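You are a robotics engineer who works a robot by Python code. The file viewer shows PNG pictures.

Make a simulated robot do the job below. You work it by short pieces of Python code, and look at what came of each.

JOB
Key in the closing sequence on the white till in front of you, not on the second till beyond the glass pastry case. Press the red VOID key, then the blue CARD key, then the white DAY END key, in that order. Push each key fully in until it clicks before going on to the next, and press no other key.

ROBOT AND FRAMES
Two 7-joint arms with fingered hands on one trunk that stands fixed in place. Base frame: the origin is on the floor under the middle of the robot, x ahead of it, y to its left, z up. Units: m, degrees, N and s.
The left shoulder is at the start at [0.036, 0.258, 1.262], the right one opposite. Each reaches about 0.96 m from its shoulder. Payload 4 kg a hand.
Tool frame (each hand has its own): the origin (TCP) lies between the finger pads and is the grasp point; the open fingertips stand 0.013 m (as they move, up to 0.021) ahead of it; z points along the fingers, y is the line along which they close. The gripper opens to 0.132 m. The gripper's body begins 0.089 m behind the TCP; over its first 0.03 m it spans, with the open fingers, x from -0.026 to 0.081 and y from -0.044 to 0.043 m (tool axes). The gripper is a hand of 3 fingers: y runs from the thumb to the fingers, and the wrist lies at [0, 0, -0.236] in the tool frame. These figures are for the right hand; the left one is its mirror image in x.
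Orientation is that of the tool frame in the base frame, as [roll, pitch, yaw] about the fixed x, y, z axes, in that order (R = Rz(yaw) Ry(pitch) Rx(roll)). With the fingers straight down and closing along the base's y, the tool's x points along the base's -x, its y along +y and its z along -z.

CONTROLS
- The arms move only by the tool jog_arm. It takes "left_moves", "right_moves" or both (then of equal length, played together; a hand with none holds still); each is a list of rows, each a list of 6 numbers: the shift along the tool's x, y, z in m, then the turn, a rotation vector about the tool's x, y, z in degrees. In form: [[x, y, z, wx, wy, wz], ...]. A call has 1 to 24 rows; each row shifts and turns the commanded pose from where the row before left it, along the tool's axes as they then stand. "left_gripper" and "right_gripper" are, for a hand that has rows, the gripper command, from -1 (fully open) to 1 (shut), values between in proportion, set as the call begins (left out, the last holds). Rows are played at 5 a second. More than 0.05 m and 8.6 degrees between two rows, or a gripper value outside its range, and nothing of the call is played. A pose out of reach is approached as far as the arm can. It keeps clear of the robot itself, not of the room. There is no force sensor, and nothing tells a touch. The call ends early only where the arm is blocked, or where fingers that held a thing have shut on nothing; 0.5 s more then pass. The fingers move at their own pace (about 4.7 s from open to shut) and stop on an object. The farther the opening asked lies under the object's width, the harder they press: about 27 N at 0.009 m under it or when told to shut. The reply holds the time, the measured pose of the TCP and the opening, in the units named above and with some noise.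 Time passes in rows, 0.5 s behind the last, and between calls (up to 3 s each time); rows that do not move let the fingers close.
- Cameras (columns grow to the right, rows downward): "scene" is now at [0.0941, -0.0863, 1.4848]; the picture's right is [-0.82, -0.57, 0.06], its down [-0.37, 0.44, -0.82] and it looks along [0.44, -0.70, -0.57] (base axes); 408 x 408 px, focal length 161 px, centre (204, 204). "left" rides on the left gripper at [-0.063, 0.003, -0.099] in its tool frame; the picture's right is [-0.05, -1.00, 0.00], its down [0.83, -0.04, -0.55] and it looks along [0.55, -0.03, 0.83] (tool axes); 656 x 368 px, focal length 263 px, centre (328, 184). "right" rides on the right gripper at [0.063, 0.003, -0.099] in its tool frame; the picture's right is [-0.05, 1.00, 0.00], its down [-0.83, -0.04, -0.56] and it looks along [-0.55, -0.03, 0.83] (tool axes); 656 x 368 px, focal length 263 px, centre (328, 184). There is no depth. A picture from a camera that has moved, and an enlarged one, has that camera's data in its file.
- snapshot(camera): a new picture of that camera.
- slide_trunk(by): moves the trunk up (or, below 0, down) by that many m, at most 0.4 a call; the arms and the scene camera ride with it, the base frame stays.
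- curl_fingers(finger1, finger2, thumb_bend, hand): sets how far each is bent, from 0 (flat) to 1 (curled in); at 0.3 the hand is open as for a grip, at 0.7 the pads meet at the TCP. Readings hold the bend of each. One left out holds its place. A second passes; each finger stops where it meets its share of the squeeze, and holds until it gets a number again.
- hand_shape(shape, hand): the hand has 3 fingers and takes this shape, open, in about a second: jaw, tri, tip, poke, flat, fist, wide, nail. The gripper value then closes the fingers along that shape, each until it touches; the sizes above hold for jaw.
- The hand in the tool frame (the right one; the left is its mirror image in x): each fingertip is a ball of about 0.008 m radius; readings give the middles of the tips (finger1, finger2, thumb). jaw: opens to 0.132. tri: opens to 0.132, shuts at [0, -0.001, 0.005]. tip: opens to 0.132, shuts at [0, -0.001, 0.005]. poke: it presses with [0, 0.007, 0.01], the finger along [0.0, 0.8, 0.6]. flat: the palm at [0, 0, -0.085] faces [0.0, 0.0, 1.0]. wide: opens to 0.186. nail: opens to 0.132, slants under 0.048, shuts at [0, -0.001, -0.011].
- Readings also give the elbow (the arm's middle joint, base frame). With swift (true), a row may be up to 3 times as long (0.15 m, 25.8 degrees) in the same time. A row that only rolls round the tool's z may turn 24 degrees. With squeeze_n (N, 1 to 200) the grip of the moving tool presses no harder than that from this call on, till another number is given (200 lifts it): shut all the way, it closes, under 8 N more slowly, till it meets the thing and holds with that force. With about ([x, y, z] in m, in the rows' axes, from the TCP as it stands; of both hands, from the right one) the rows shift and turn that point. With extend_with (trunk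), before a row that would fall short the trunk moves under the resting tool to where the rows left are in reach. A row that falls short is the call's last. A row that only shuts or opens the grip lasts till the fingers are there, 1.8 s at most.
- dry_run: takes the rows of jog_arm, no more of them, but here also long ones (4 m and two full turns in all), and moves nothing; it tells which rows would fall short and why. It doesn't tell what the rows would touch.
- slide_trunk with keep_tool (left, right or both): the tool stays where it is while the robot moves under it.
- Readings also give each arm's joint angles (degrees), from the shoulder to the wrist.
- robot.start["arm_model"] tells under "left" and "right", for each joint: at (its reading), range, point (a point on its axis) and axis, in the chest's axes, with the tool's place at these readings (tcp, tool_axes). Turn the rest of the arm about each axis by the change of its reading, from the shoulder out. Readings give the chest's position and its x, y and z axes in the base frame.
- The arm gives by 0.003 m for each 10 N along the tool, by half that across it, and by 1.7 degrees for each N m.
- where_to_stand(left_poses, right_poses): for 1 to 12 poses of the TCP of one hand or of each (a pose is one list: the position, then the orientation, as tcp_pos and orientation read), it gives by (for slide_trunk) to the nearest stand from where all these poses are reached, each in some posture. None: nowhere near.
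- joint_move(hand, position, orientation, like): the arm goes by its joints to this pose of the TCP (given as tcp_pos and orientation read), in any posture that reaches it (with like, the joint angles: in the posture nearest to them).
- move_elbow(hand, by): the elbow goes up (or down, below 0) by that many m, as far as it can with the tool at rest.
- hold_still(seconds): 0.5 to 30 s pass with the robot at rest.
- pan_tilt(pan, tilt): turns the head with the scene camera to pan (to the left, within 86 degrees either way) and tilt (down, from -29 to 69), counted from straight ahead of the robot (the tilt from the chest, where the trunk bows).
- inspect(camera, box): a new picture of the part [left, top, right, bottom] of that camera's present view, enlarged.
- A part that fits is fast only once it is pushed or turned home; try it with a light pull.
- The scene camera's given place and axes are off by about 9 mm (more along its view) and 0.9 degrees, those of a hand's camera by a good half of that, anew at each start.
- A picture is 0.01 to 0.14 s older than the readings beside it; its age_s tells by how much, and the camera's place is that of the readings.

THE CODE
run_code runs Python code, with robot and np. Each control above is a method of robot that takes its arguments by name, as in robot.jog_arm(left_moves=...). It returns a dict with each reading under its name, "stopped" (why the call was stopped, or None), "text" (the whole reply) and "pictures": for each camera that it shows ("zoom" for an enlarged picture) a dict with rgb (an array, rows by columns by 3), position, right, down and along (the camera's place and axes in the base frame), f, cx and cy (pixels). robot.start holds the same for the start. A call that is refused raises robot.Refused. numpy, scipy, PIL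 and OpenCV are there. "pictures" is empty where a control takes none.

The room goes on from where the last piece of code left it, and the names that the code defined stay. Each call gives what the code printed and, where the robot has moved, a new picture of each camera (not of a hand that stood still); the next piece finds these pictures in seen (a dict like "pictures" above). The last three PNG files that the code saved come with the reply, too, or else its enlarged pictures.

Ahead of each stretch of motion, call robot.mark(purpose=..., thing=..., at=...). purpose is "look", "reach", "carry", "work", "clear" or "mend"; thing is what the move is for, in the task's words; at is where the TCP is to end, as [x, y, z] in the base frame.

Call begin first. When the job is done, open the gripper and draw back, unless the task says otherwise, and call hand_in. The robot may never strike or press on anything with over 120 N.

Request:
begin()

```text
The code runs in /workdir/runs/start0.
clock: 0.0
left_tcp_pos: [0.4097, -0.0686, 1.197]
left_orientation: [179.9, -0.1, 180.0]
left_width: 0.1319
left_shape: jaw
left_bend: [0.3, 0.3, 0.3]
left_fingertips: [[-0.0121, 0.0741, 0.0047], [0.0117, 0.0739, 0.0048], [0.0001, -0.0749, 0.0044]]
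left_joint angles: [108.8, 11.6, -81.3, 86.9, -76.3, 101.9, -12.2]
left_elbow: [0.362, 0.2981, 1.3512]
right_tcp_pos: [0.4013, -0.5389, 1.1895]
right_orientation: [180.0, 0.0, -180.0]
right_width: 0.1319
right_shape: jaw
right_bend: [0.3, 0.3, 0.3]
right_fingertips: [[0.0127, 0.0742, 0.0051], [-0.0121, 0.0732, 0.0047], [0.0005, -0.0753, 0.0035]]
right_joint angles: [68.2, 90.5, -39.6, 94.7, -87.8, 114.0, 94.8]
right_elbow: [0.0605, -0.6003, 1.277]
trunk travel left (down, up): [-0.291, 0.171]
chest position: [-0.0014, -0.0035, 1.264]
chest axes: [[0.9968, 0.0002, -0.0794], [0.0, 1.0, 0.0023], [0.0794, -0.0023, 0.9968]]
head pan, tilt: [-55.5, 31.9]
at 0 s; pictures: scene, right, left
```

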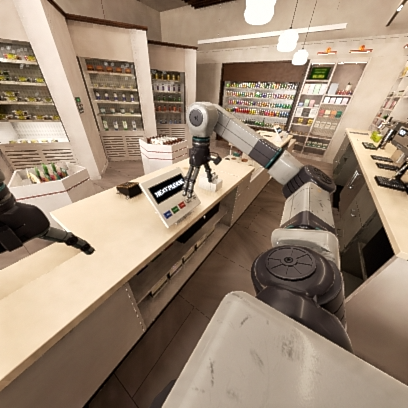

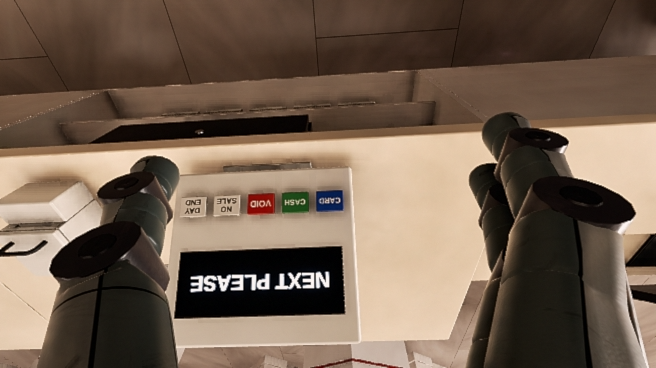

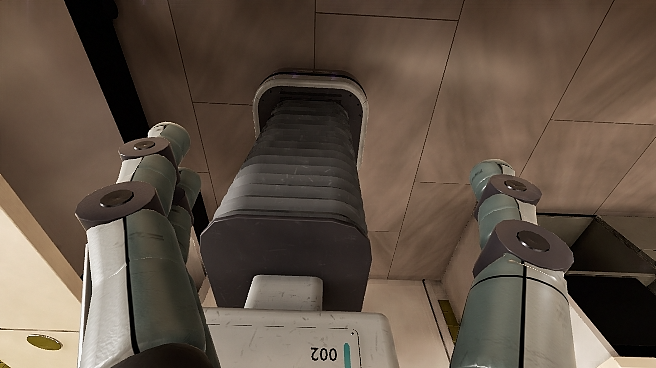

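```python
from PIL import Image
import json
s=robot.start
print({k:v for k,v in s.items() if k not in('pictures','text')})
for k,p in s['pictures'].items():
    print(k,{a:b for a,b in p.items() if a!='rgb'})
z1=robot.inspect(camera='scene',box=[130,160,220,250])
z2=robot.inspect(camera='right',box=[160,160,370,280])
z3=robot.inspect(camera='scene',box=[180,100,310,230])
for z in (z1,z2,z3):
    print({a:b for a,b in z['pictures']['zoom'].items() if a!='rgb'}, z['pictures']['zoom']['rgb'].shape)
```

```text
{'stopped': None, 'clock': 0.0, 'left_tcp_pos': [0.4097, -0.0686, 1.197], 'left_orientation': [179.9, -0.1, 180.0], 'left_width': 0.1319, 'left_shape': 'jaw', 'left_bend': [0.3, 0.3, 0.3], 'left_fingertips': [[-0.0121, 0.0741, 0.0047], [0.0117, 0.0739, 0.0048], [0.0001, -0.0749, 0.0044]], 'left_joint angles': [108.8, 11.6, -81.3, 86.9, -76.3, 101.9, -12.2], 'left_elbow': [0.362, 0.2981, 1.3512], 'right_tcp_pos': [0.4013, -0.5389, 1.1895], 'right_orientation': [180.0, 0.0, -180.0], 'right_width': 0.1319, 'right_shape': 'jaw', 'right_bend': [0.3, 0.3, 0.3], 'right_fingertips': [[0.0127, 0.0742, 0.0051], [-0.0121, 0.0732, 0.0047], [0.0005, -0.0753, 0.0035]], 'right_joint angles': [68.2, 90.5, -39.6, 94.7, -87.8, 114.0, 94.8], 'right_elbow': [0.0605, -0.6003, 1.277], 'trunk travel left (down, up)': [-0.291, 0.171], 'chest position': [-0.0014, -0.0035, 1.264], 'chest axes': [[0.9968, 0.0002, -0.0794], [0.0, 1.0, 0.0023], [0.0794, -0.0023, 0.9968]], 'head pan, tilt': [-55.5, 31.9], 'arm_model': {'left': {'at': [108.83, 11.6, -81.33, 86.88, -76.29, 101.94, -12.19], 'range': [[-66.0, 170.0], [-23.0, 147.0], [-147.0, 147.0], [2.0, 144.0], [-164.0, 164.0], [-115.0, 115.0], [-172.0, 172.0]], 'point': [[0.0363, 0.1876, 0.0003], [0.0363, 0.2611, 0.0001], [0.1307, 0.2817, 0.0325],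 [0.3552, 0.2991, 0.1148], [0.4067, 0.1932, 0.1515], [0.391, -0.0625, 0.2037], [0.3955, -0.0627, 0.1489]], 'axis': [[-0.0002, -1.0, 0.0023], [-0.3255, 0.0022, 0.9455], [-0.9262, -0.2017, -0.3184], [0.3505, -0.1499, -0.9245], [-0.1889, 0.9555, -0.2265], [0.9743, 0.2113, 0.0787], [-0.0813, 0.0037, 0.9967]], 'slides': [False, False, False, False, False, False, False], 'tcp': [0.4103, -0.0633, -0.0318], 'tool_axes': [[-0.9967, -0.0001, -0.0813], [0.0002, 1.0, -0.0037], [0.0813, -0.0037, -0.9967]]}, 'right': {'at': [68.2, 90.48, -39.65, 94.73, -87.75, 113.98, 94.79], 'range': [[-66.0, 170.0], [-23.0, 147.0], [-147.0, 147.0], [2.0, 144.0], [-164.0, 164.0], [-115.0, 115.0], [-172.0, 172.0]], 'point': [[0.0362, -0.1817, 0.0011], [0.0362, -0.2553, 0.0013], [0.0354, -0.3571, 0.0018], [0.0611, -0.595, 0.0182], [0.1674, -0.6171, 0.0767], [0.3835, -0.5324, 0.1971], [0.3879, -0.5326, 0.1423]], 'axis': [[-0.0002, -1.0, 0.0023], [-0.3687, -0.0021, -0.9296], [-0.0079, -1.0, 0.0054], [-0.4805, 0.0085, 0.877], [0.8747, 0.0781, 0.4784], [-0.0832, 0.9965, -0.0105], [0.0808, -0.0038, -0.9967]], 'slides': [False, False, False, False, False, False, False], 'tcp': [0.4025, -0.5333, -0.0384], 'tool_axes': [[-0.9967, -0.0002, -0.0808], [0.0001, 1.0, -0.0038], [0.0808, -0.0038, -0.9967]]}}}
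scene {'position': array([ 0.0941, -0.0863,  1.4848]), 'right': array([-0.8216, -0.5664,  0.0641]), 'down': array([-0.3659,  0.4377, -0.8213]), 'along': array([ 0.4371, -0.6983, -0.5669]), 'f': 161.0, 'cx': 204.0, 'cy': 204.0, 'age_s': 0.045}
right {'position': array([ 0.3391, -0.5343,  1.2884]), 'right': array([5.190e-02, 9.987e-01, 3.000e-04]), 'down': array([ 0.831 , -0.0435,  0.5547]), 'along': array([ 0.554 , -0.0285, -0.8321]), 'f': 263.2, 'cx': 328.0, 'cy': 184.0, 'age_s': 0.029}
left {'position': array([ 0.4728, -0.0673,  1.2959]), 'right': array([ 0.0528, -0.9986, -0.001 ]), 'down': array([-0.8309, -0.0444,  0.5546]), 'along': array([-0.5539, -0.0284, -0.8321]), 'f': 263.2, 'cx': 328.0, 'cy': 184.0, 'age_s': 0.039}
{'position': array([ 0.0941, -0.0863,  1.4848]), 'right': array([-0.8216, -0.5664,  0.0641]), 'down': array([-0.3659,  0.4377, -0.8213]), 'along': array([ 0.4371, -0.6983, -0.5669]), 'f': 729.8, 'cx': 335.5, 'cy': 199.5, 'age_s': 0.045} (408, 408, 3)
{'position': array([ 0.3391, -0.5343,  1.2884]), 'right': array([5.190e-02, 9.987e-01, 3.000e-04]), 'down': array([ 0.831 , -0.0435,  0.5547]), 'along': array([ 0.554 , -0.0285, -0.8321]), 'f': 807.0, 'cx': 521.2, 'cy': 73.6, 'age_s': 0.029} (368, 656, 3)
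{'position': array([ 0.0941, -0.0863,  1.4848]), 'right': array([-0.8216, -0.5664,  0.0641]), 'down': array([-0.3659,  0.4377, -0.8213]), 'along': array([ 0.4371, -0.6983, -0.5669]), 'f': 505.3, 'cx': 75.3, 'cy': 326.4, 'age_s': 0.045} (408, 408, 3)
at 0 s; pictures: 002_zoom.png, 003_zoom.png, 004_zoom.png
```

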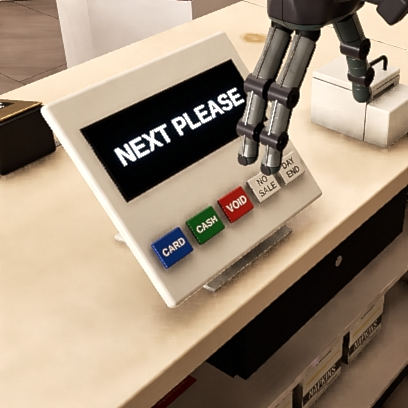

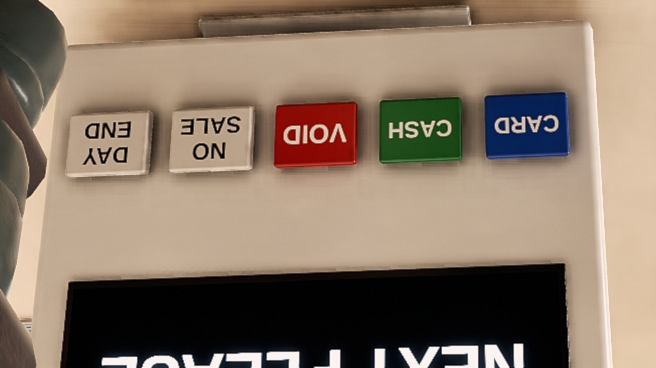

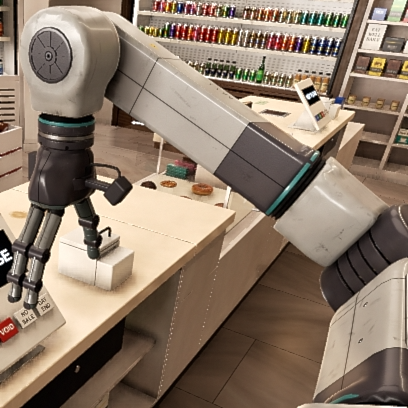

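```python
def ray(p,u,v):
    d=np.array(p['along'])+np.array(p['right'])*(u-p['cx'])/p['f']+np.array(p['down'])*(v-p['cy'])/p['f']
    return np.array(p['position']),d/np.linalg.norm(d)
def tri(rs):
    A=np.zeros((3,3));b=np.zeros(3)
    for o,d in rs:
        M=np.eye(3)-np.outer(d,d);A+=M;b+=M@o
    x=np.linalg.solve(A,b)
    return x,[float(np.linalg.norm(np.cross(x-o,d))) for o,d in rs]
def proj(p,X):
    d=np.array(X)-p['position'];z=d@p['along']
    return np.array([p['cx']+p['f']*(d@p['right'])/z,p['cy']+p['f']*(d@p['down'])/z])
np.set_printoptions(precision=4,suppress=True)
A=z1['pictures']['zoom'];B=z2['pictures']['zoom'];R0=s['pictures']['right']
pts={'CARD':((173,247),(527,125)),'CASH':((206,225),(420,129)),'VOID':((236,205),(315,134)),'NOSALE':((265,186),(211,138)),'DAYEND':((291,167),(108,143))}
for k,(a,b) in pts.items():
    print(k,*tri([ray(A,*a),ray(B,*b)]))
for k,(a,b) in {'scrTL':((80,129),(345,314)),'scrBL':((128,203),(342,246)),'scrTR':((232,58),(174,319)),'panBL':((171,308),(352,168)),'panTL':((41,107),(360,343))}.items():
    print(k,*tri([ray(A,*a),ray(R0,*b)]))
z4=robot.inspect(camera='scene',box=[155,188,205,238])
z5=robot.inspect(camera='right',box=[130,150,400,368])
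```

```text
CARD [ 0.5968 -0.5446  0.95  ] [0.00018849722591109626, 0.0001884972259112093]
CASH [ 0.5983 -0.6015  0.948 ] [1.8126442812820553e-05, 1.8126442812893343e-05]
VOID [ 0.6003 -0.6586  0.9458] [4.443408018210137e-05, 4.4434080182046246e-05]
NOSALE [ 0.5987 -0.7143  0.9472] [0.0003084837381990351, 0.0003084837381992119]
DAYEND [ 0.5956 -0.767   0.9525] [0.00010359566968810483, 0.00010359566968790229]
scrTL [ 0.7144 -0.5285  1.0703] [0.0014450101971880966, 0.001445010197187943]
scrBL [ 0.6477 -0.5284  0.999 ] [0.0012775627425531308, 0.0012775627425532855]
scrTR [ 0.7168 -0.7869  1.0699] [0.0005677204212554353, 0.0005677204212553676]
panBL [ 0.5654 -0.5053  0.9018] [0.0005443334007368017, 0.0005443334007369164]
panTL [ 0.7491 -0.5082  1.0944] [0.0020251830065889597, 0.0020251830065887793]
at 0 s; pictures: 005_zoom.png, 006_zoom.png
```

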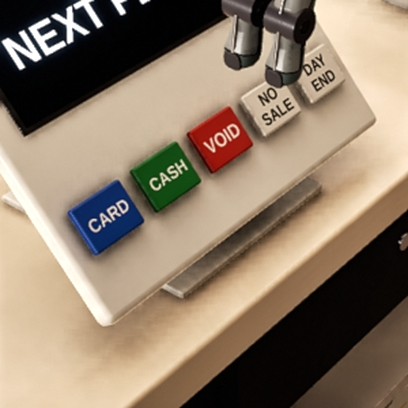

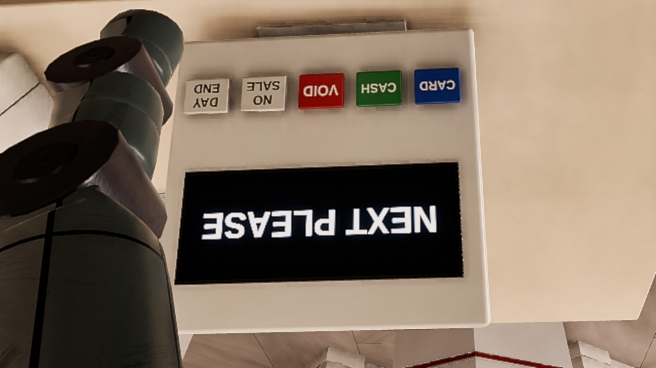

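```python
from scipy.spatial.transform import Rotation as Rot
def Rof(o): return Rot.from_euler('xyz',o,degrees=True).as_matrix()
a=np.radians(46)
n=np.array([-np.sin(a),0,np.cos(a)])
Rt=np.column_stack([np.cross([0,1,0],-n),[0,1,0],-n])
ot=Rot.from_matrix(Rt).as_euler('xyz',degrees=True)
print(Rt,ot)
K={'VOID':np.array([0.598,-0.657,0.948]),'CARD':np.array([0.598,-0.545,0.948]),'DAYEND':np.array([0.598,-0.769,0.948])}
poses=[list(K[k]+n*d)+list(ot) for k in K for d in (0.06,-0.02)]
print(robot.where_to_stand(right_poses=poses)['text'])
robot.mark(purpose='reach',thing='red VOID key',at=[float(v) for v in K['VOID']+n*0.07])
r=robot.hand_shape(shape='poke',hand='right')
print(r['text'])
```

```text
[[-0.6947  0.      0.7193]
 [ 0.      1.     -0.    ]
 [-0.7193  0.     -0.6947]] [180.  46. 180.]
by: -0.2
clock: 1.6
left_tcp_pos: [0.4099, -0.0682, 1.1967]
left_orientation: [179.9, -0.1, 180.0]
left_width: 0.1319
left_shape: jaw
left_bend: [0.3, 0.3, 0.3]
left_fingertips: [[-0.0121, 0.0741, 0.0047], [0.0117, 0.0739, 0.0048], [0.0001, -0.0749, 0.0044]]
left_joint angles: [108.8, 11.6, -81.4, 86.9, -76.3, 102.0, -12.2]
left_elbow: [0.362, 0.2981, 1.3512]
right_tcp_pos: [0.4015, -0.5384, 1.1898]
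right_orientation: [179.9, 0.0, -180.0]
right_width: 0.0001
right_shape: poke
right_bend: [0.73, 0.73, 1.0]
right_fingertips: [[0.0122, 0.0156, -0.0177], [-0.0115, 0.0157, -0.018], [0.0004, 0.025, -0.0151]]
right_joint angles: [68.2, 90.3, -39.6, 94.7, -87.8, 114.1, 94.8]
right_elbow: [0.0644, -0.5989, 1.2777]
trunk travel left (down, up): [-0.291, 0.171]
chest position: [-0.0014, -0.0035, 1.264]
chest axes: [[0.9968, 0.0002, -0.0794], [0.0, 1.0, 0.0023], [0.0794, -0.0023, 0.9968]]
head pan, tilt: [-55.5, 31.9]
at 2 s; pictures: scene, right
```

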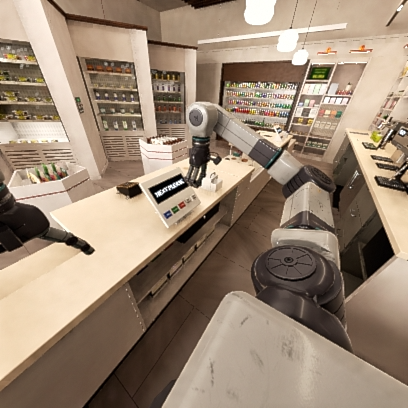

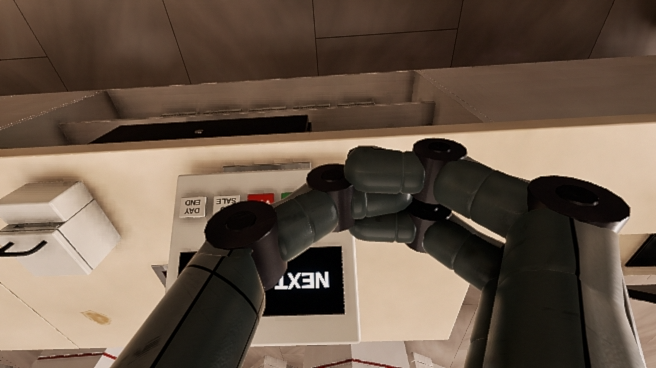

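```python
z=robot.inspect(camera='scene',box=[170,135,230,195])
print(z['text'])
sn=robot.snapshot(camera='right'); print(sn['text'])
Image.fromarray(sn['pictures']['right']['rgb']).save('r.png')
Image.fromarray(z['pictures']['zoom']['rgb']).resize((816,816),Image.LANCZOS).save('z.png')
def rowto(p0,R0_,p1,R1):
    return [float(v) for v in np.r_[R0_.T@(np.array(p1)-p0),Rot.from_matrix(R0_.T@R1).as_rotvec(degrees=True)]]
p0=np.array(r['right_tcp_pos']);Rc=Rof(r['right_orientation'])
way=[(K[k]+n*d,Rt) for k in K for d in (0.05,-0.01,0.05)]
rows=[];pp,RR=p0,Rc
for p,R in way:
    rows.append(rowto(pp,RR,p,R));pp,RR=p,R
print(robot.dry_run(right_moves=rows)['text'])
```

```text
6.80 times; it has an f, cx and cy of its own
taken
every row is in reach
right fingertips at the last pose, as now bent (base frame): [[0.539, -0.753, 0.988], [0.556, -0.753, 1.005], [0.549, -0.744, 0.995]]
at 2 s; pictures: scene, r.png, z.png
```

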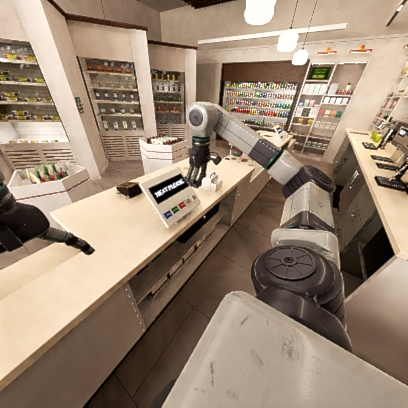

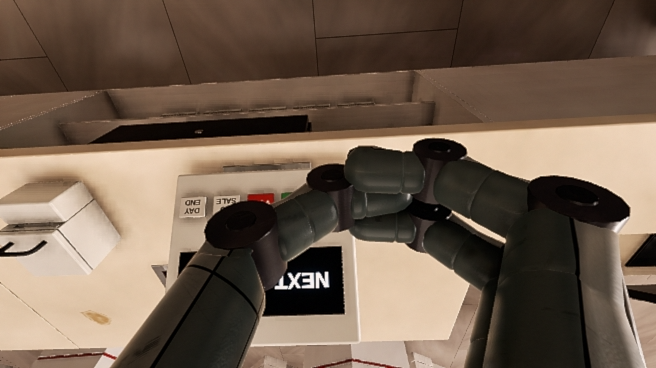

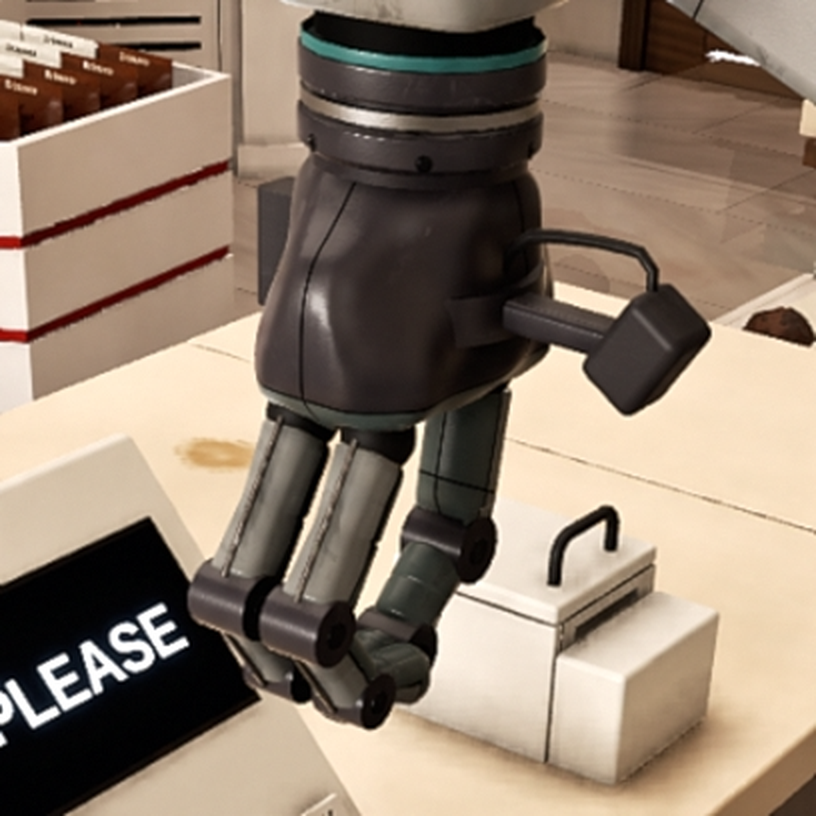

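```python
r=robot.curl_fingers(thumb_bend=0.55,hand='right')
def show(r):
    print({k:v for k,v in r.items() if k.startswith('right') or k in('clock','stopped','chest position')})
show(r)
```

```text
{'stopped': None, 'clock': 3.5, 'right_tcp_pos': [0.3989, -0.5378, 1.1908], 'right_orientation': [179.9, 0.0, -180.0], 'right_width': 0.0001, 'right_shape': 'fingers', 'right_bend': [0.76, 0.76, 0.91], 'right_fingertips': [[0.0117, 0.0122, -0.0231], [-0.0123, 0.0118, -0.0229], [-0.0002, 0.0193, -0.0217]], 'right_joint angles': [68.3, 90.5, -39.5, 94.9, -87.6, 114.3, 95.0], 'right_elbow': [0.0624, -0.5989, 1.2757], 'chest position': [-0.0014, -0.0035, 1.264]}
at 4 s; pictures: scene
```

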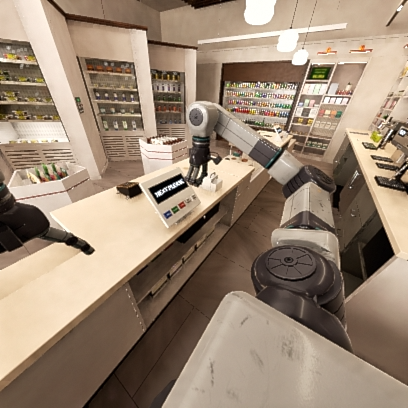

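```python
sn=robot.snapshot(camera='right'); print(sn['text']); show(sn)
Image.fromarray(sn['pictures']['right']['rgb']).save('r.png')
z=robot.inspect(camera='right',box=[250,120,500,270])
im=z['pictures']['zoom']['rgb'].astype(float)/255
Image.fromarray((im**0.55*255).astype(np.uint8)).save('z.png')
print(robot.dry_run(right_moves=[[0,0,0,0,0,0]])['text'])
```

```text
taken
{'stopped': None}
every row is in reach
right fingertips at the last pose, as now bent (base frame): [[0.388, -0.526, 1.214], [0.412, -0.526, 1.214], [0.4, -0.518, 1.213]]
at 4 s; pictures: scene, r.png, z.png
```

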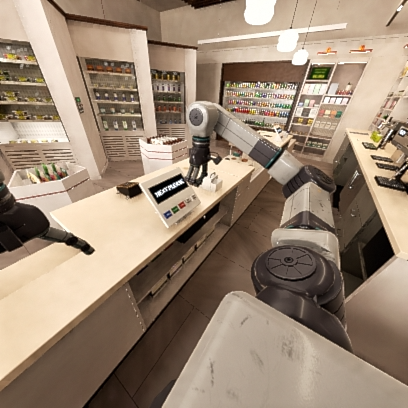

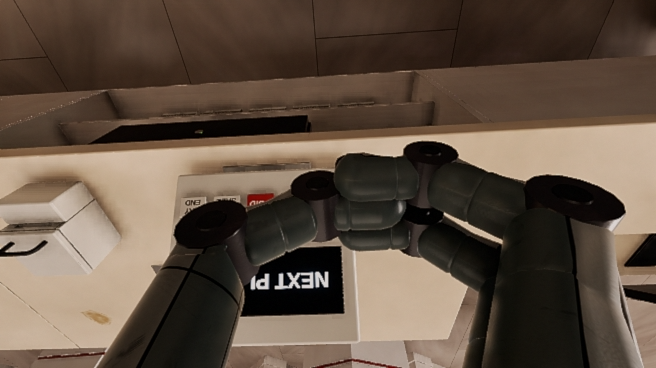

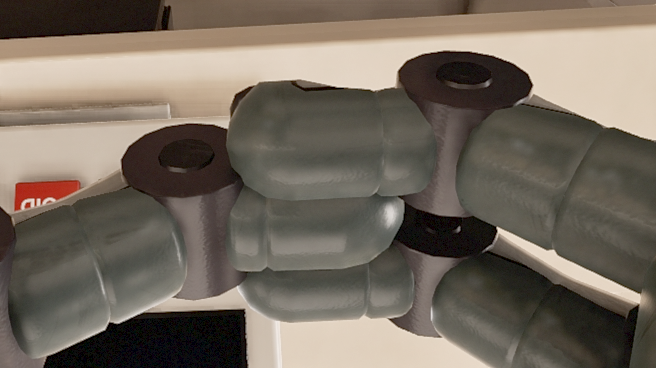

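```python
robot.mark(purpose='mend',thing='one finger out to press the red VOID key',at=r['right_tcp_pos'])
r=robot.curl_fingers(finger1=0.52,thumb_bend=0.91,hand='right')
show(r)
sn=robot.snapshot(camera='right')
Image.fromarray(sn['pictures']['right']['rgb']).save('r.png')
z=robot.inspect(camera='scene',box=[170,135,238,203])
Image.fromarray(z['pictures']['zoom']['rgb']).resize((816,816),Image.LANCZOS).save('z.png')
```

```text
{'stopped': None, 'clock': 4.8, 'right_tcp_pos': [0.3989, -0.5379, 1.1907], 'right_orientation': [179.9, -0.1, -180.0], 'right_width': 0.0014, 'right_shape': 'fingers', 'right_bend': [0.74, 0.75, 0.95], 'right_fingertips': [[0.0122, 0.0111, -0.0159], [-0.0117, 0.0147, -0.023], [0.0006, 0.0225, -0.0201]], 'right_joint angles': [68.3, 90.5, -39.5, 94.8, -87.6, 114.3, 95.0], 'right_elbow': [0.0624, -0.5989, 1.2757], 'chest position': [-0.0014, -0.0035, 1.264]}
at 5 s; pictures: scene, r.png, z.png
```

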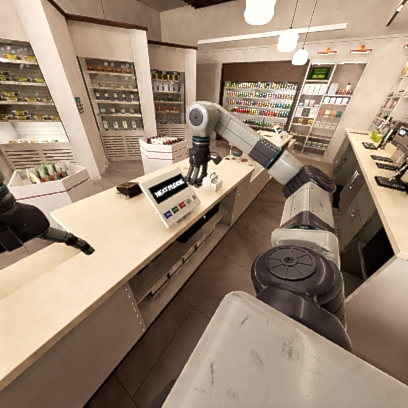

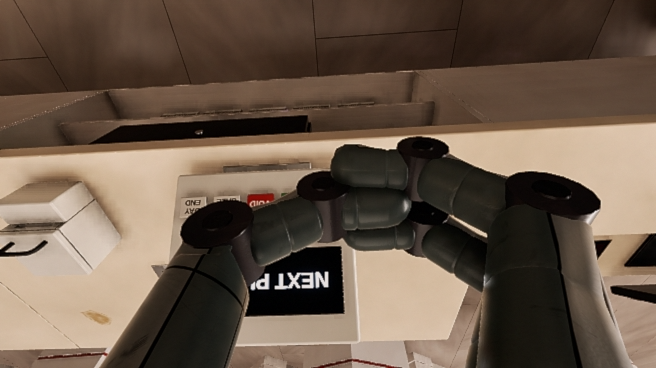

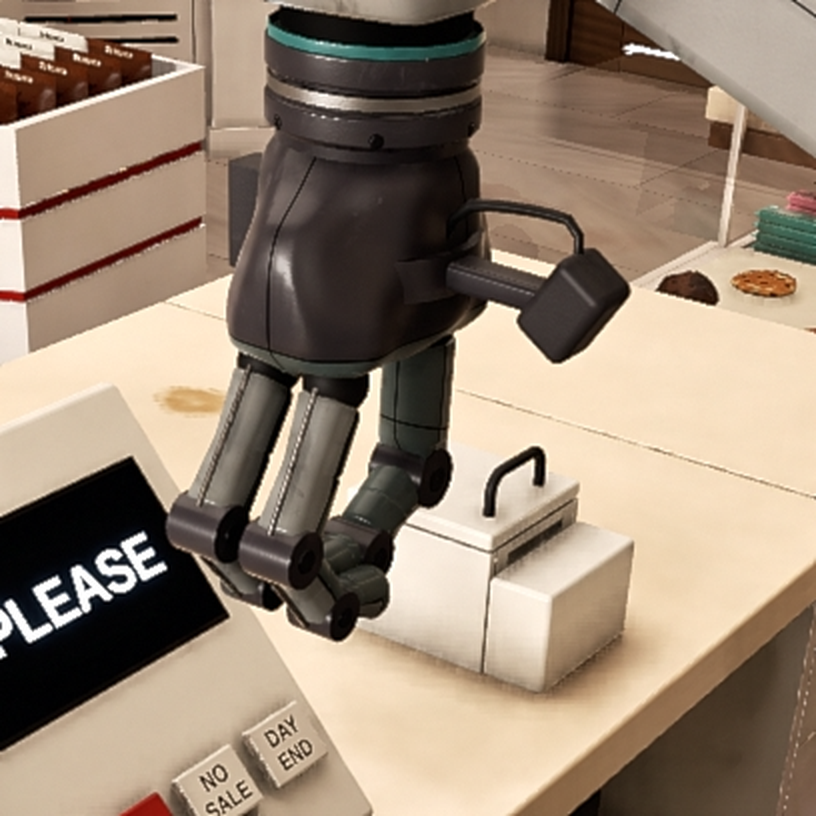

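```python
from scipy.spatial.transform import Slerp
def pose(r): return np.array(r['right_tcp_pos']),Rof(r['right_orientation'])
def seg(p0,R0_,p1,R1,N):
    sl=Slerp([0,1],Rot.from_matrix([R0_,R1]))
    out=[]
    for i in range(1,N+1):
        t=i/N; u=0.5-0.5*np.cos(np.pi*t)
        out.append((p0+(p1-p0)*u,sl(min(u,1)).as_matrix()))
    return out
def rows_of(p0,R0_,way):
    rows=[]
    for p,R in way:
        rows.append(rowto(p0,R0_,p,R));p0,R0_=p,R
    return rows
tip=np.array([0.012,0.040,0.012])
def tcp_for(Kp,d): return Kp+n*(d+0.008)-Rt@tip
p0,Rc=pose(r)
tg=tcp_for(K['VOID'],0.06)
rows=rows_of(p0,Rc,seg(p0,Rc,tg,Rt,18))
print(tg,robot.dry_run(right_moves=rows)['text'])
robot.mark(purpose='reach',thing='red VOID key',at=[float(v) for v in tg])
r=robot.jog_arm(right_moves=rows)
show(r)
```

```text
[ 0.5488 -0.697   1.0122] every row is in reach
right fingertips at the last pose, as now bent (base frame): [[0.53, -0.686, 1.015], [0.542, -0.683, 1.037], [0.535, -0.675, 1.027]]
{'stopped': None, 'clock': 8.8, 'right_tcp_pos': [0.5492, -0.6967, 1.0122], 'right_orientation': [-179.8, 45.9, -179.8], 'right_width': 0.0014, 'right_shape': 'fingers', 'right_bend': [0.74, 0.75, 0.95], 'right_fingertips': [[0.0122, 0.0111, -0.0159], [-0.0117, 0.0147, -0.023], [0.0006, 0.0225, -0.0201]], 'right_joint angles': [61.0, 97.7, -78.4, 79.6, -52.1, 28.4, 49.9], 'right_elbow': [0.0257, -0.5998, 1.2765], "right joints allow a turn about the tool's z of": [210.0, -220.0], 'chest position': [-0.0016, -0.004, 1.264]}
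at 9 s; pictures: scene, right
```

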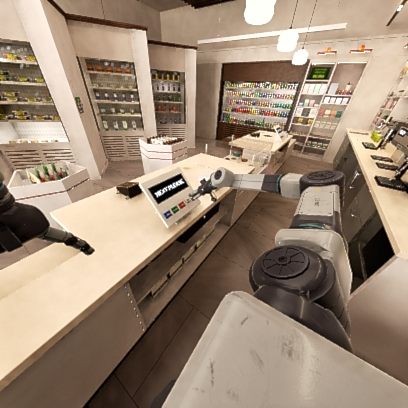

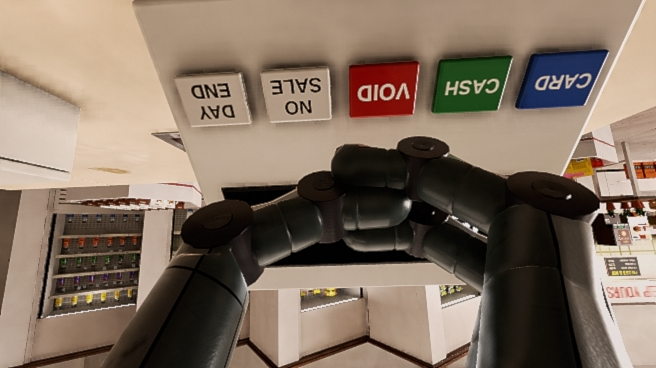

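```python
P1=seen['right']; r1=r
zk=robot.inspect(camera='right',box=[160,20,630,150])['pictures']['zoom']
robot.mark(purpose='mend',thing='one finger out to press the red VOID key',at=r['right_tcp_pos'])
r=robot.curl_fingers(finger1=0.45,hand='right')
print(r['text'])
sn=robot.snapshot(camera='right')
P2=sn['pictures']['right']
Image.fromarray(P2['rgb']).resize((1312,736),Image.LANCZOS).save('r.png')
```

```text
clock: 9.9
left_tcp_pos: [0.4099, -0.0683, 1.1967]
left_orientation: [179.9, -0.1, 180.0]
left_width: 0.1319
left_shape: jaw
left_bend: [0.3, 0.3, 0.3]
left_fingertips: [[-0.0121, 0.0741, 0.0047], [0.0117, 0.0739, 0.0048], [0.0001, -0.0749, 0.0044]]
left_joint angles: [108.8, 11.7, -81.4, 86.9, -76.3, 102.0, -12.3]
left_elbow: [0.3632, 0.2978, 1.3484]
right_tcp_pos: [0.5493, -0.6965, 1.0123]
right_orientation: [-179.8, 45.9, -179.9]
right_width: 0.0014
right_shape: fingers
right_bend: [0.74, 0.75, 0.96]
right_fingertips: [[0.0118, 0.0125, -0.0153], [-0.0117, 0.0147, -0.023], [0.0006, 0.0225, -0.0201]]
right_joint angles: [61.0, 97.7, -78.3, 79.6, -52.2, 28.4, 50.0]
right_elbow: [0.0257, -0.5998, 1.2765]
trunk travel left (down, up): [-0.291, 0.171]
chest position: [-0.0016, -0.004, 1.264]
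chest axes: [[0.9969, 0.0002, -0.0793], [0.0, 1.0, 0.0027], [0.0793, -0.0027, 0.9969]]
head pan, tilt: [-55.5, 31.9]
at 10 s; pictures: scene, r.png
```

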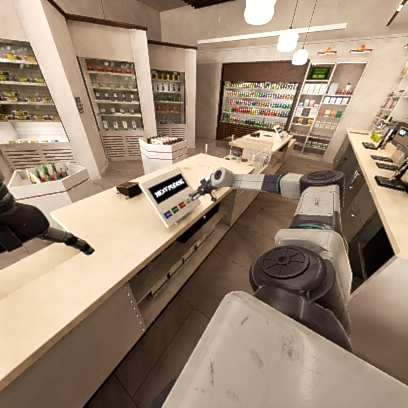

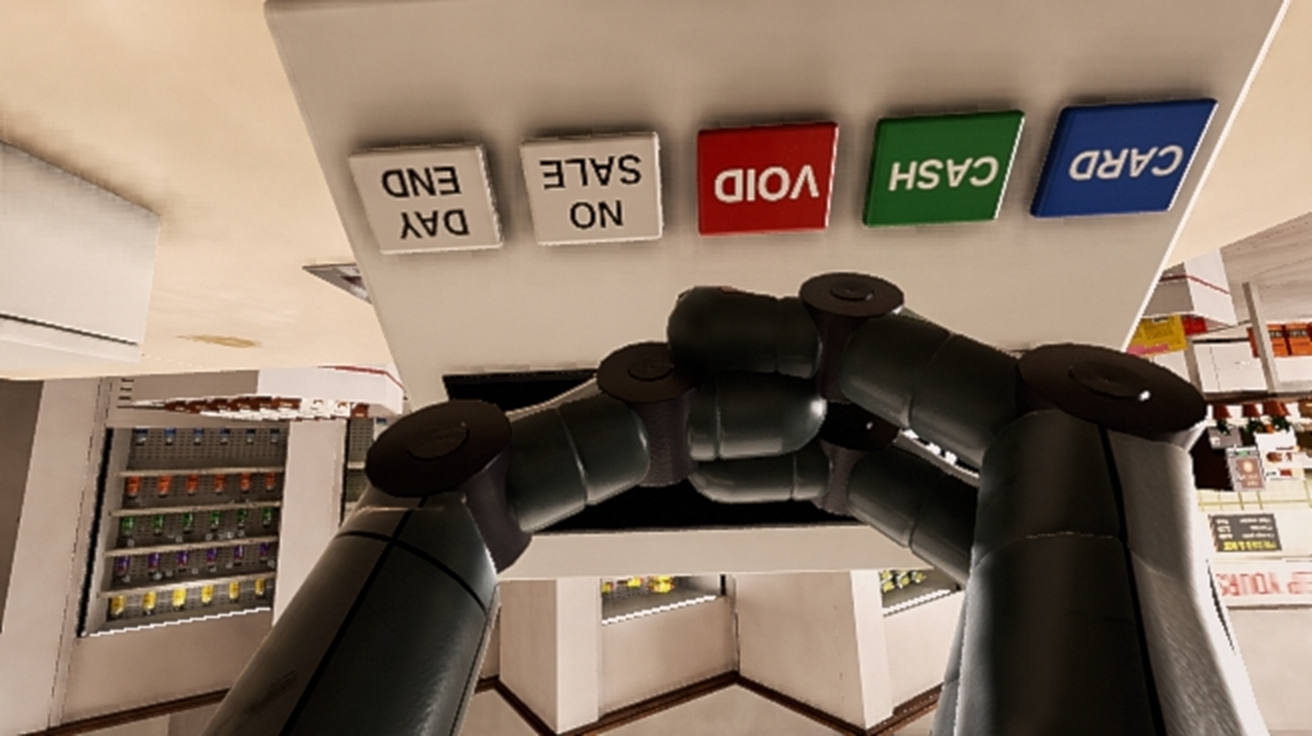

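```python
r=robot.hand_shape(shape='jaw',hand='right')
show(r)
Image.fromarray(zk['rgb']).resize((1312,int(zk['rgb'].shape[0]*1312/zk['rgb'].shape[1])),Image.LANCZOS).save('zk.png')
print({a:b for a,b in zk.items() if a!='rgb'},zk['rgb'].shape)
```

```text
{'stopped': None, 'clock': 10.8, 'right_tcp_pos': [0.5493, -0.6965, 1.0123], 'right_orientation': [-179.8, 45.9, -179.9], 'right_width': 0.1317, 'right_shape': 'jaw', 'right_bend': [0.3, 0.32, 0.31], 'right_fingertips': [[0.0113, 0.0738, 0.0055], [-0.0123, 0.0708, 0.0066], [0.0005, -0.072, 0.0064]], 'right_joint angles': [61.0, 97.7, -78.3, 79.6, -52.2, 28.4, 50.0], 'right_elbow': [0.0257, -0.5998, 1.2765], 'chest position': [-0.0016, -0.004, 1.264]}
{'position': array([ 0.4343, -0.6935,  1.036 ]), 'right': array([0.0367, 0.9987, 0.0346]), 'down': array([ 0.1796, -0.0407,  0.9829]), 'along': array([ 0.9831, -0.0299, -0.1809]), 'f': 367.3, 'cx': 234.5, 'cy': 256.8, 'age_s': 0.023} (368, 656, 3)
at 11 s; pictures: scene, right, zk.png
```

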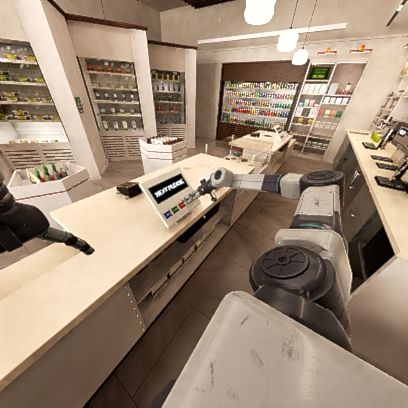

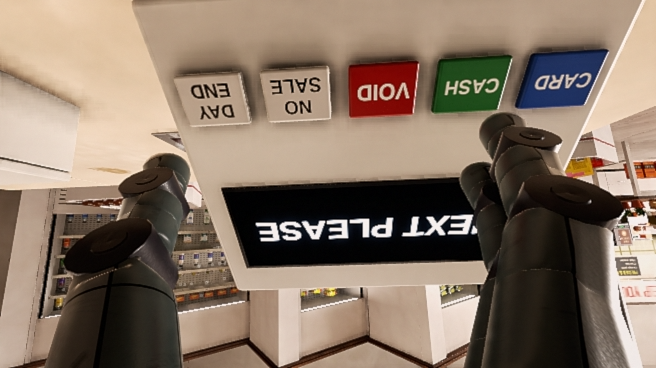

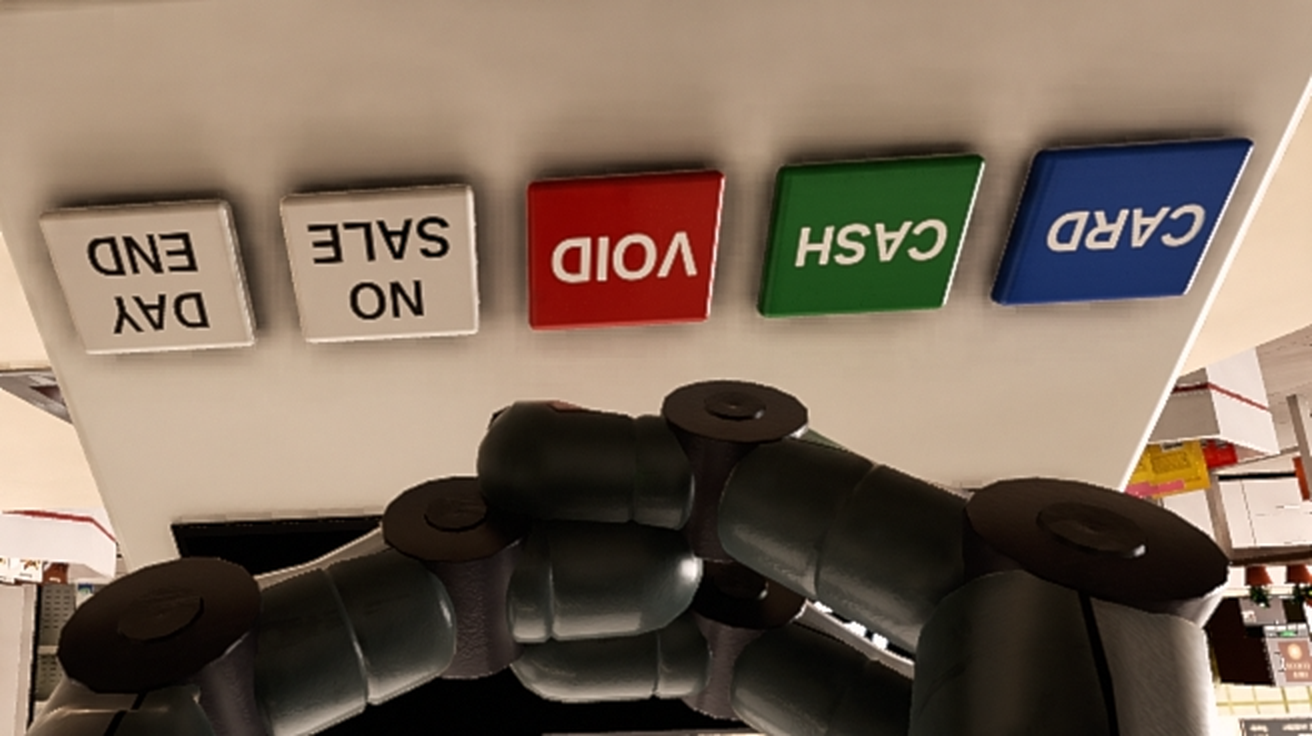

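```python
import cv2
Z4=z4['pictures']['zoom']; Z5=z5['pictures']['zoom']
obs={'CARD':[(Z4,109,215),(B,527,124),(zk,562.5,114)],
'CASH':[(Z4,169,175),(B,420,129),(zk,435.5,121)],
'VOID':[(Z4,222,138),(B,315,134),(zk,312,128.5)],
'NOSALE':[(B,210,138),(zk,191,135)],
'DAYEND':[(B,107,143),(zk,75,141.5)]}
for k,o in obs.items():
    print(k,*tri([ray(*x) for x in o]),'hand only',*tri([ray(*x) for x in o[-2:]]))
P3=robot.snapshot(camera='right')['pictures']['right']
for k,o in {'scrBR':[(Z5,185,172),(P3,222,188)],'scrTR':[(Z5,175,284),(P3,248,268)]}.items():
    print(k,*tri([ray(*x) for x in o]))
p0,Rc=pose(r)
ims=[]
for box in ([110,130,230,220],[440,100,560,210]):
    q=robot.inspect(camera='right',box=box)['pictures']['zoom']
    im=((q['rgb']/255.)**0.6*255).astype(np.uint8).copy()
    for t in ([0.012,0.074,0.005],[-0.012,0.074,0.005],[0,-0.075,0.004])+tuple(r['right_fingertips']):
        X=p0+Rc@np.array(t);d=X-q['position'];d/=np.linalg.norm(d)
        e1=np.cross(d,[0,0,1]);e1/=np.linalg.norm(e1);e2=np.cross(d,e1)
        c=np.array([proj(q,X+0.008*(np.cos(t_)*e1+np.sin(t_)*e2)) for t_ in np.linspace(0,6.283,40)])
        cv2.polylines(im,[c.astype(np.int32)],True,(255,0,0) if t in r['right_fingertips'] else (0,255,0),1)
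    ims.append(im)
Image.fromarray(np.vstack(ims)).save('ov.png')
print(robot.dry_run(right_moves=[[0,0,0,0,0,0]])['text'])
```

```text
CARD [ 0.5962 -0.5452  0.9481] [0.0019617269370521355, 0.0014291637507662565, 0.002832265624465385] hand only [ 0.5976 -0.5439  0.9458] [0.0017271118468733916, 0.0017271118468731553]
CASH [ 0.5974 -0.6021  0.9472] [0.0017109812878968681, 0.0013088162787051889, 0.0023971029567423424] hand only [ 0.5991 -0.6012  0.9449] [0.0014161152986808775, 0.001416115298680862]
VOID [ 0.5998 -0.6592  0.9458] [0.0016846322822283144, 0.0007504914241643311, 0.0017544830746761288] hand only [ 0.6015 -0.6589  0.9435] [0.0006901098901814116, 0.0006901098901815094]
NOSALE [ 0.6033 -0.718   0.9419] [0.000284357445348689, 0.00028435744534910775] hand only [ 0.6033 -0.718   0.9419] [0.000284357445348689, 0.00028435744534910775]
DAYEND [ 0.6041 -0.7765  0.9416] [0.0011004115784530922, 0.001100411578453105] hand only [ 0.6041 -0.7765  0.9416] [0.0011004115784530922, 0.001100411578453105]
scrBR [ 0.6537 -0.7904  0.9952] [0.000642984012663107, 0.0006429840126629352]
scrTR [ 0.7172 -0.7879  1.0694] [0.0007137022973882271, 0.0007137022973879542]
every row is in reach
right fingertips at the last pose, as now bent (base frame): [[0.546, -0.624, 1.0], [0.563, -0.626, 1.017], [0.554, -0.769, 1.009]]
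at 11 s; pictures: scene, ov.png
```

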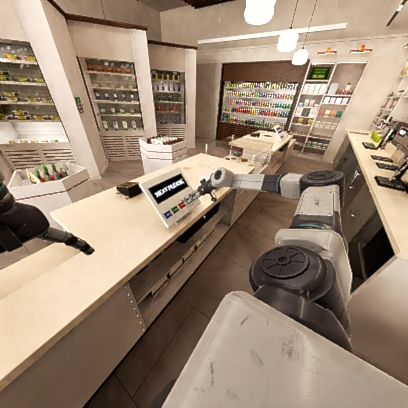

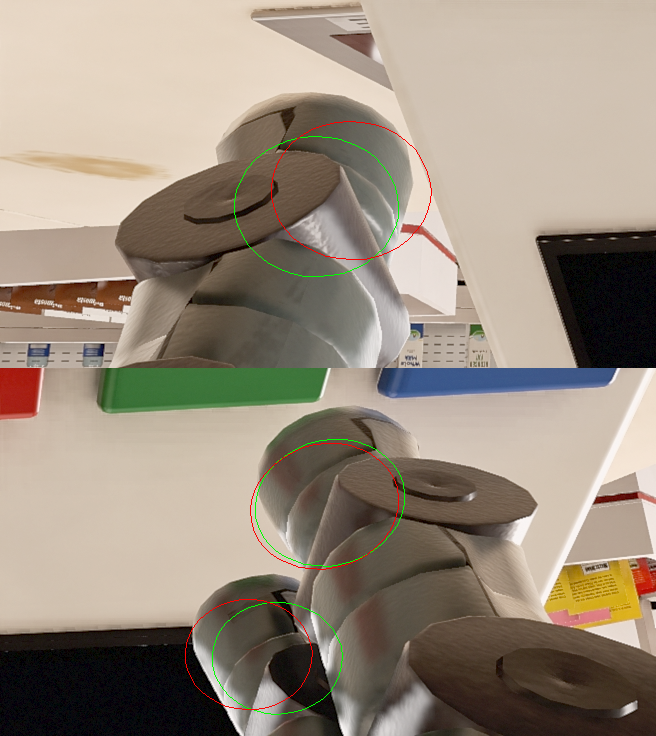

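```python
from scipy.optimize import least_squares
def camcorr(p,e):
    C=np.column_stack([p['right'],p['down'],p['along']])
    C2=C@Rot.from_rotvec(np.radians(e[3:6])).as_matrix()
    return dict(position=p['position']+C@e[:3],right=C2[:,0],down=C2[:,1],along=C2[:,2],f=p['f'],cx=p['cx'],cy=p['cy'])
idx={'CARD':2,'CASH':1,'VOID':0,'NOSALE':-1,'DAYEND':-2}
def isscene(p): return p['position'][2]>1.4
free={'scrBR':[(Z5,185,172),(P3,222,188)],'scrTR':[(Z5,175,284),(P3,248,268),(A,232,58)],
'scrBL':[(Z5,458,162),(A,128,203)],'scrTL':[(Z5,464,277),(A,80,129)]}
# key face corners (u: + toward CARD, v: + up the slope)
corn=[('VOID',1,-1,[(B,356,102),(zk,361.5,86.5)]),('VOID',-1,-1,[(B,275,105),(zk,264.5,93)]),('VOID',1,1,[(B,356,163),(zk,355,160)]),('VOID',-1,1,[(B,273,166),(zk,266,164.5)])]
def frame(x):
    yaw,sl=np.radians(x[15]),np.radians(x[17])
    Rz=Rot.from_euler('z',yaw).as_matrix()
    return Rz@[0,1,0],Rz@[np.cos(sl),0,np.sin(sl)],Rz@[-np.sin(sl),0,np.cos(sl)]
def res(x):
    eh,es=x[:6],x[6:12];c=x[12:15];u,v,nn=frame(x);out=[]
    def add(X,o,w=1):
        for p,a_,b_ in o:
            out.extend((proj(camcorr(p,es if isscene(p) else eh),X)-[a_,b_])/(p['f']*0.0012+0.4)*w)
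    for k,o in obs.items(): add(c+u*x[16]*idx[k],o)
    for k,su,sv,o in corn: add(c+u*(x[16]*idx[k]+su*x[18])+v*sv*x[19],o,0.6)
    for k,o in free.items():
        add(c+u*x[20]*(1 if k[-1]=='L' else -1)+v*(x[21] if k[-2]=='B' else x[22])+nn*x[23],o,0.7)
    out.extend(eh/[.003,.003,.004,.35,.35,.35]);out.extend(es/[.005,.005,.008,.6,.6,.6])
    return np.array(out)
x0=np.r_[np.zeros(12),0.6,-0.659,0.945,0,0.057,46,0.022,0.018,0.13,0.07,0.17,-0.005]
so=least_squares(res,x0,x_scale='jac');x=so.x
cov=np.linalg.inv(so.jac.T@so.jac)
print(x);print(np.sqrt(np.diag(cov)));print(np.round(so.fun,1))
u,v,nn=frame(x);print('sd along n',np.sqrt(nn@cov[12:15,12:15]@nn))
```

```text
[-0.0003 -0.0009  0.0039  0.1633 -0.5012 -0.0172  0.0008  0.0004 -0.0038
 -0.1316  0.1287  0.156   0.5979 -0.6619  0.9445  0.3442  0.0567 47.6215
  0.0217  0.0164  0.1295  0.0719  0.1697 -0.0049]
[0.0029 0.0021 0.0018 0.2959 0.1493 0.1563 0.0044 0.0043 0.0059 0.2805
 0.293  0.3965 0.002  0.0029 0.0021 0.2484 0.0003 0.9562 0.0003 0.0003
 0.0007 0.0008 0.0011 0.0023]
[-0.1  0.6  0.1 -0.1  0.1 -0.1 -0.3  0.1  0.3 -0.1 -0.3  0.1  0.5 -0.
 -0.2 -0.3 -0.4 -0.4  0.1  0.3  0.7 -0.1 -0.3  0.1 -0.   0.1 -0.3 -0.2
  1.   0.4  0.3  0.2  0.2  0.  -0.6 -0.2 -0.3  0.2  0.1  0.1 -0.2  0.3
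  0.6  0.1 -0.3  0.  -0.1  0.5 -0.5 -0.3 -0.2 -0.1  0.  -0.3 -0.1 -0.6
 -0.3 -0.4  0.2 -0.4 -0.1 -0.3  1.   0.5 -1.4 -0.   0.2  0.1 -0.5 -0.2
  0.2  0.3]
sd along n 0.0018909532275513954
at 11 s; pictures: none, as the robot has not moved
```

```python
c=np.array([0.5982,-0.661,0.9445])
K={k:c+u*x[16]*i for k,i in idx.items()}
print(K)
r=robot.curl_fingers(finger1=1.0,finger2=1.0,thumb_bend=0.5,hand='right')
show(r)
P4=robot.snapshot(camera='right')['pictures']['right']
Image.fromarray(((P4['rgb']/255.)**0.7*255).astype(np.uint8)).resize((1312,736),Image.LANCZOS).save('r.png')
```

```text
{'CARD': array([ 0.5975, -0.5475,  0.9445]), 'CASH': array([ 0.5979, -0.6043,  0.9445]), 'VOID': array([ 0.5982, -0.661 ,  0.9445]), 'NOSALE': array([ 0.5985, -0.7177,  0.9445]), 'DAYEND': array([ 0.5989, -0.7745,  0.9445])}
{'stopped': None, 'clock': 12.1, 'right_tcp_pos': [0.5493, -0.6965, 1.0123], 'right_orientation': [-179.8, 45.9, -179.9], 'right_width': 0.0596, 'right_shape': 'fingers', 'right_bend': [0.66, 0.67, 0.37], 'right_fingertips': [[0.0118, 0.0129, 0.0072], [-0.0115, 0.011, 0.0077], [-0.0003, -0.061, 0.0074]], 'right_joint angles': [61.0, 97.7, -78.3, 79.6, -52.2, 28.4, 50.0], 'right_elbow': [0.0257, -0.5998, 1.2765], 'chest position': [-0.0016, -0.004, 1.264]}
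at 12 s; pictures: scene, right, r.png
```

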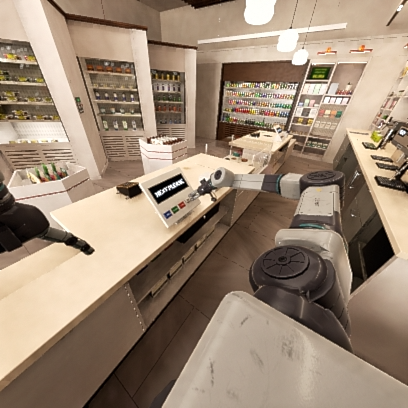

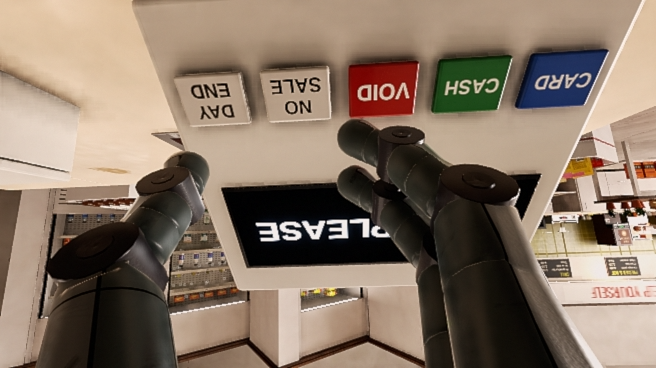

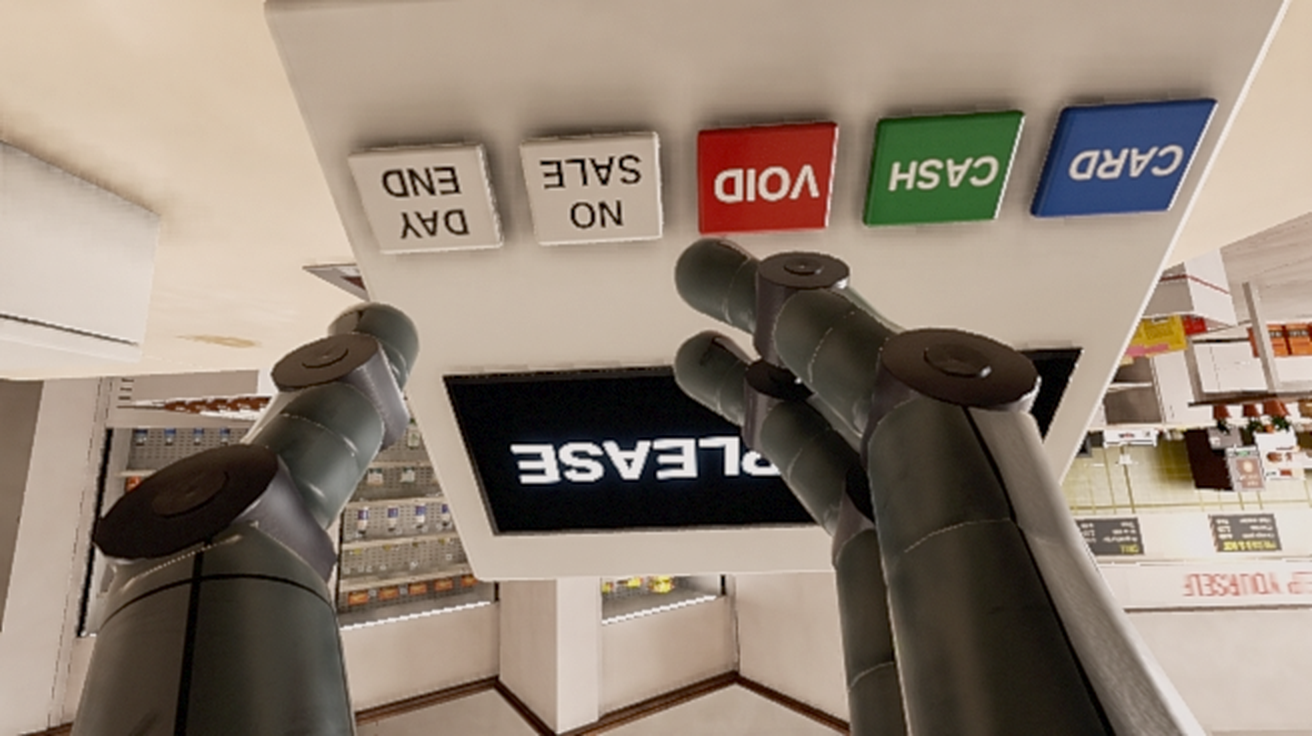

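```python
a=np.radians(47.3)
n=np.array([-np.sin(a),0,np.cos(a)])
Rt=np.column_stack([np.cross([0,1,0],-n),[0,1,0],-n])
Rn=Rt.copy()
tip=np.array([0,-0.044,0.012])
p0,Rc=pose(r)
tg=tcp_for(K['VOID'],0.025)
rows=rows_of(p0,Rc,seg(p0,Rc,tg,Rt,9))
print(tg,robot.dry_run(right_moves=rows)['text'])
robot.mark(purpose='reach',thing='red VOID key',at=[float(v) for v in tg])
r=robot.jog_arm(right_moves=rows)
show(r)
def tips_rel(r,k):
    p,R=pose(r)
    for nm,t in zip(('f1','f2','thumb'),r['right_fingertips']):
        d=Rn.T@(p+R@np.array(t)-K[k]); print(nm,'down-slope %.4f  left %.4f  gap %.4f'%(d[0],d[1],-d[2]-0.008))
tips_rel(r,'VOID')
```

```text
[ 0.5651 -0.617   0.975 ] every row is in reach
right fingertips at the last pose, as now bent (base frame): [[0.563, -0.606, 0.962], [0.58, -0.607, 0.979], [0.571, -0.679, 0.971]]
{'stopped': None, 'clock': 14.4, 'right_tcp_pos': [0.5659, -0.6174, 0.9761], 'right_orientation': [179.9, 47.5, 179.7], 'right_width': 0.0281, 'right_shape': 'fingers', 'right_bend': [0.98, 0.97, 0.42], 'right_fingertips': [[0.0121, -0.0218, -0.0406], [-0.0125, -0.0231, -0.0373], [0.0002, -0.0338, -0.0008]], 'right_joint angles': [55.5, 95.7, -75.4, 88.5, -68.5, 19.3, 68.8], 'right_elbow': [0.0363, -0.5994, 1.2704], "right joints allow a turn about the tool's z of": [100.0, -240.0], 'chest position': [-0.0014, -0.0038, 1.264]}
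f1 down-slope 0.0110  left 0.0219  gap 0.0778
f2 down-slope -0.0136  left 0.0205  gap 0.0746
thumb down-slope -0.0010  left 0.0098  gap 0.0380
at 14 s; pictures: scene, right
```

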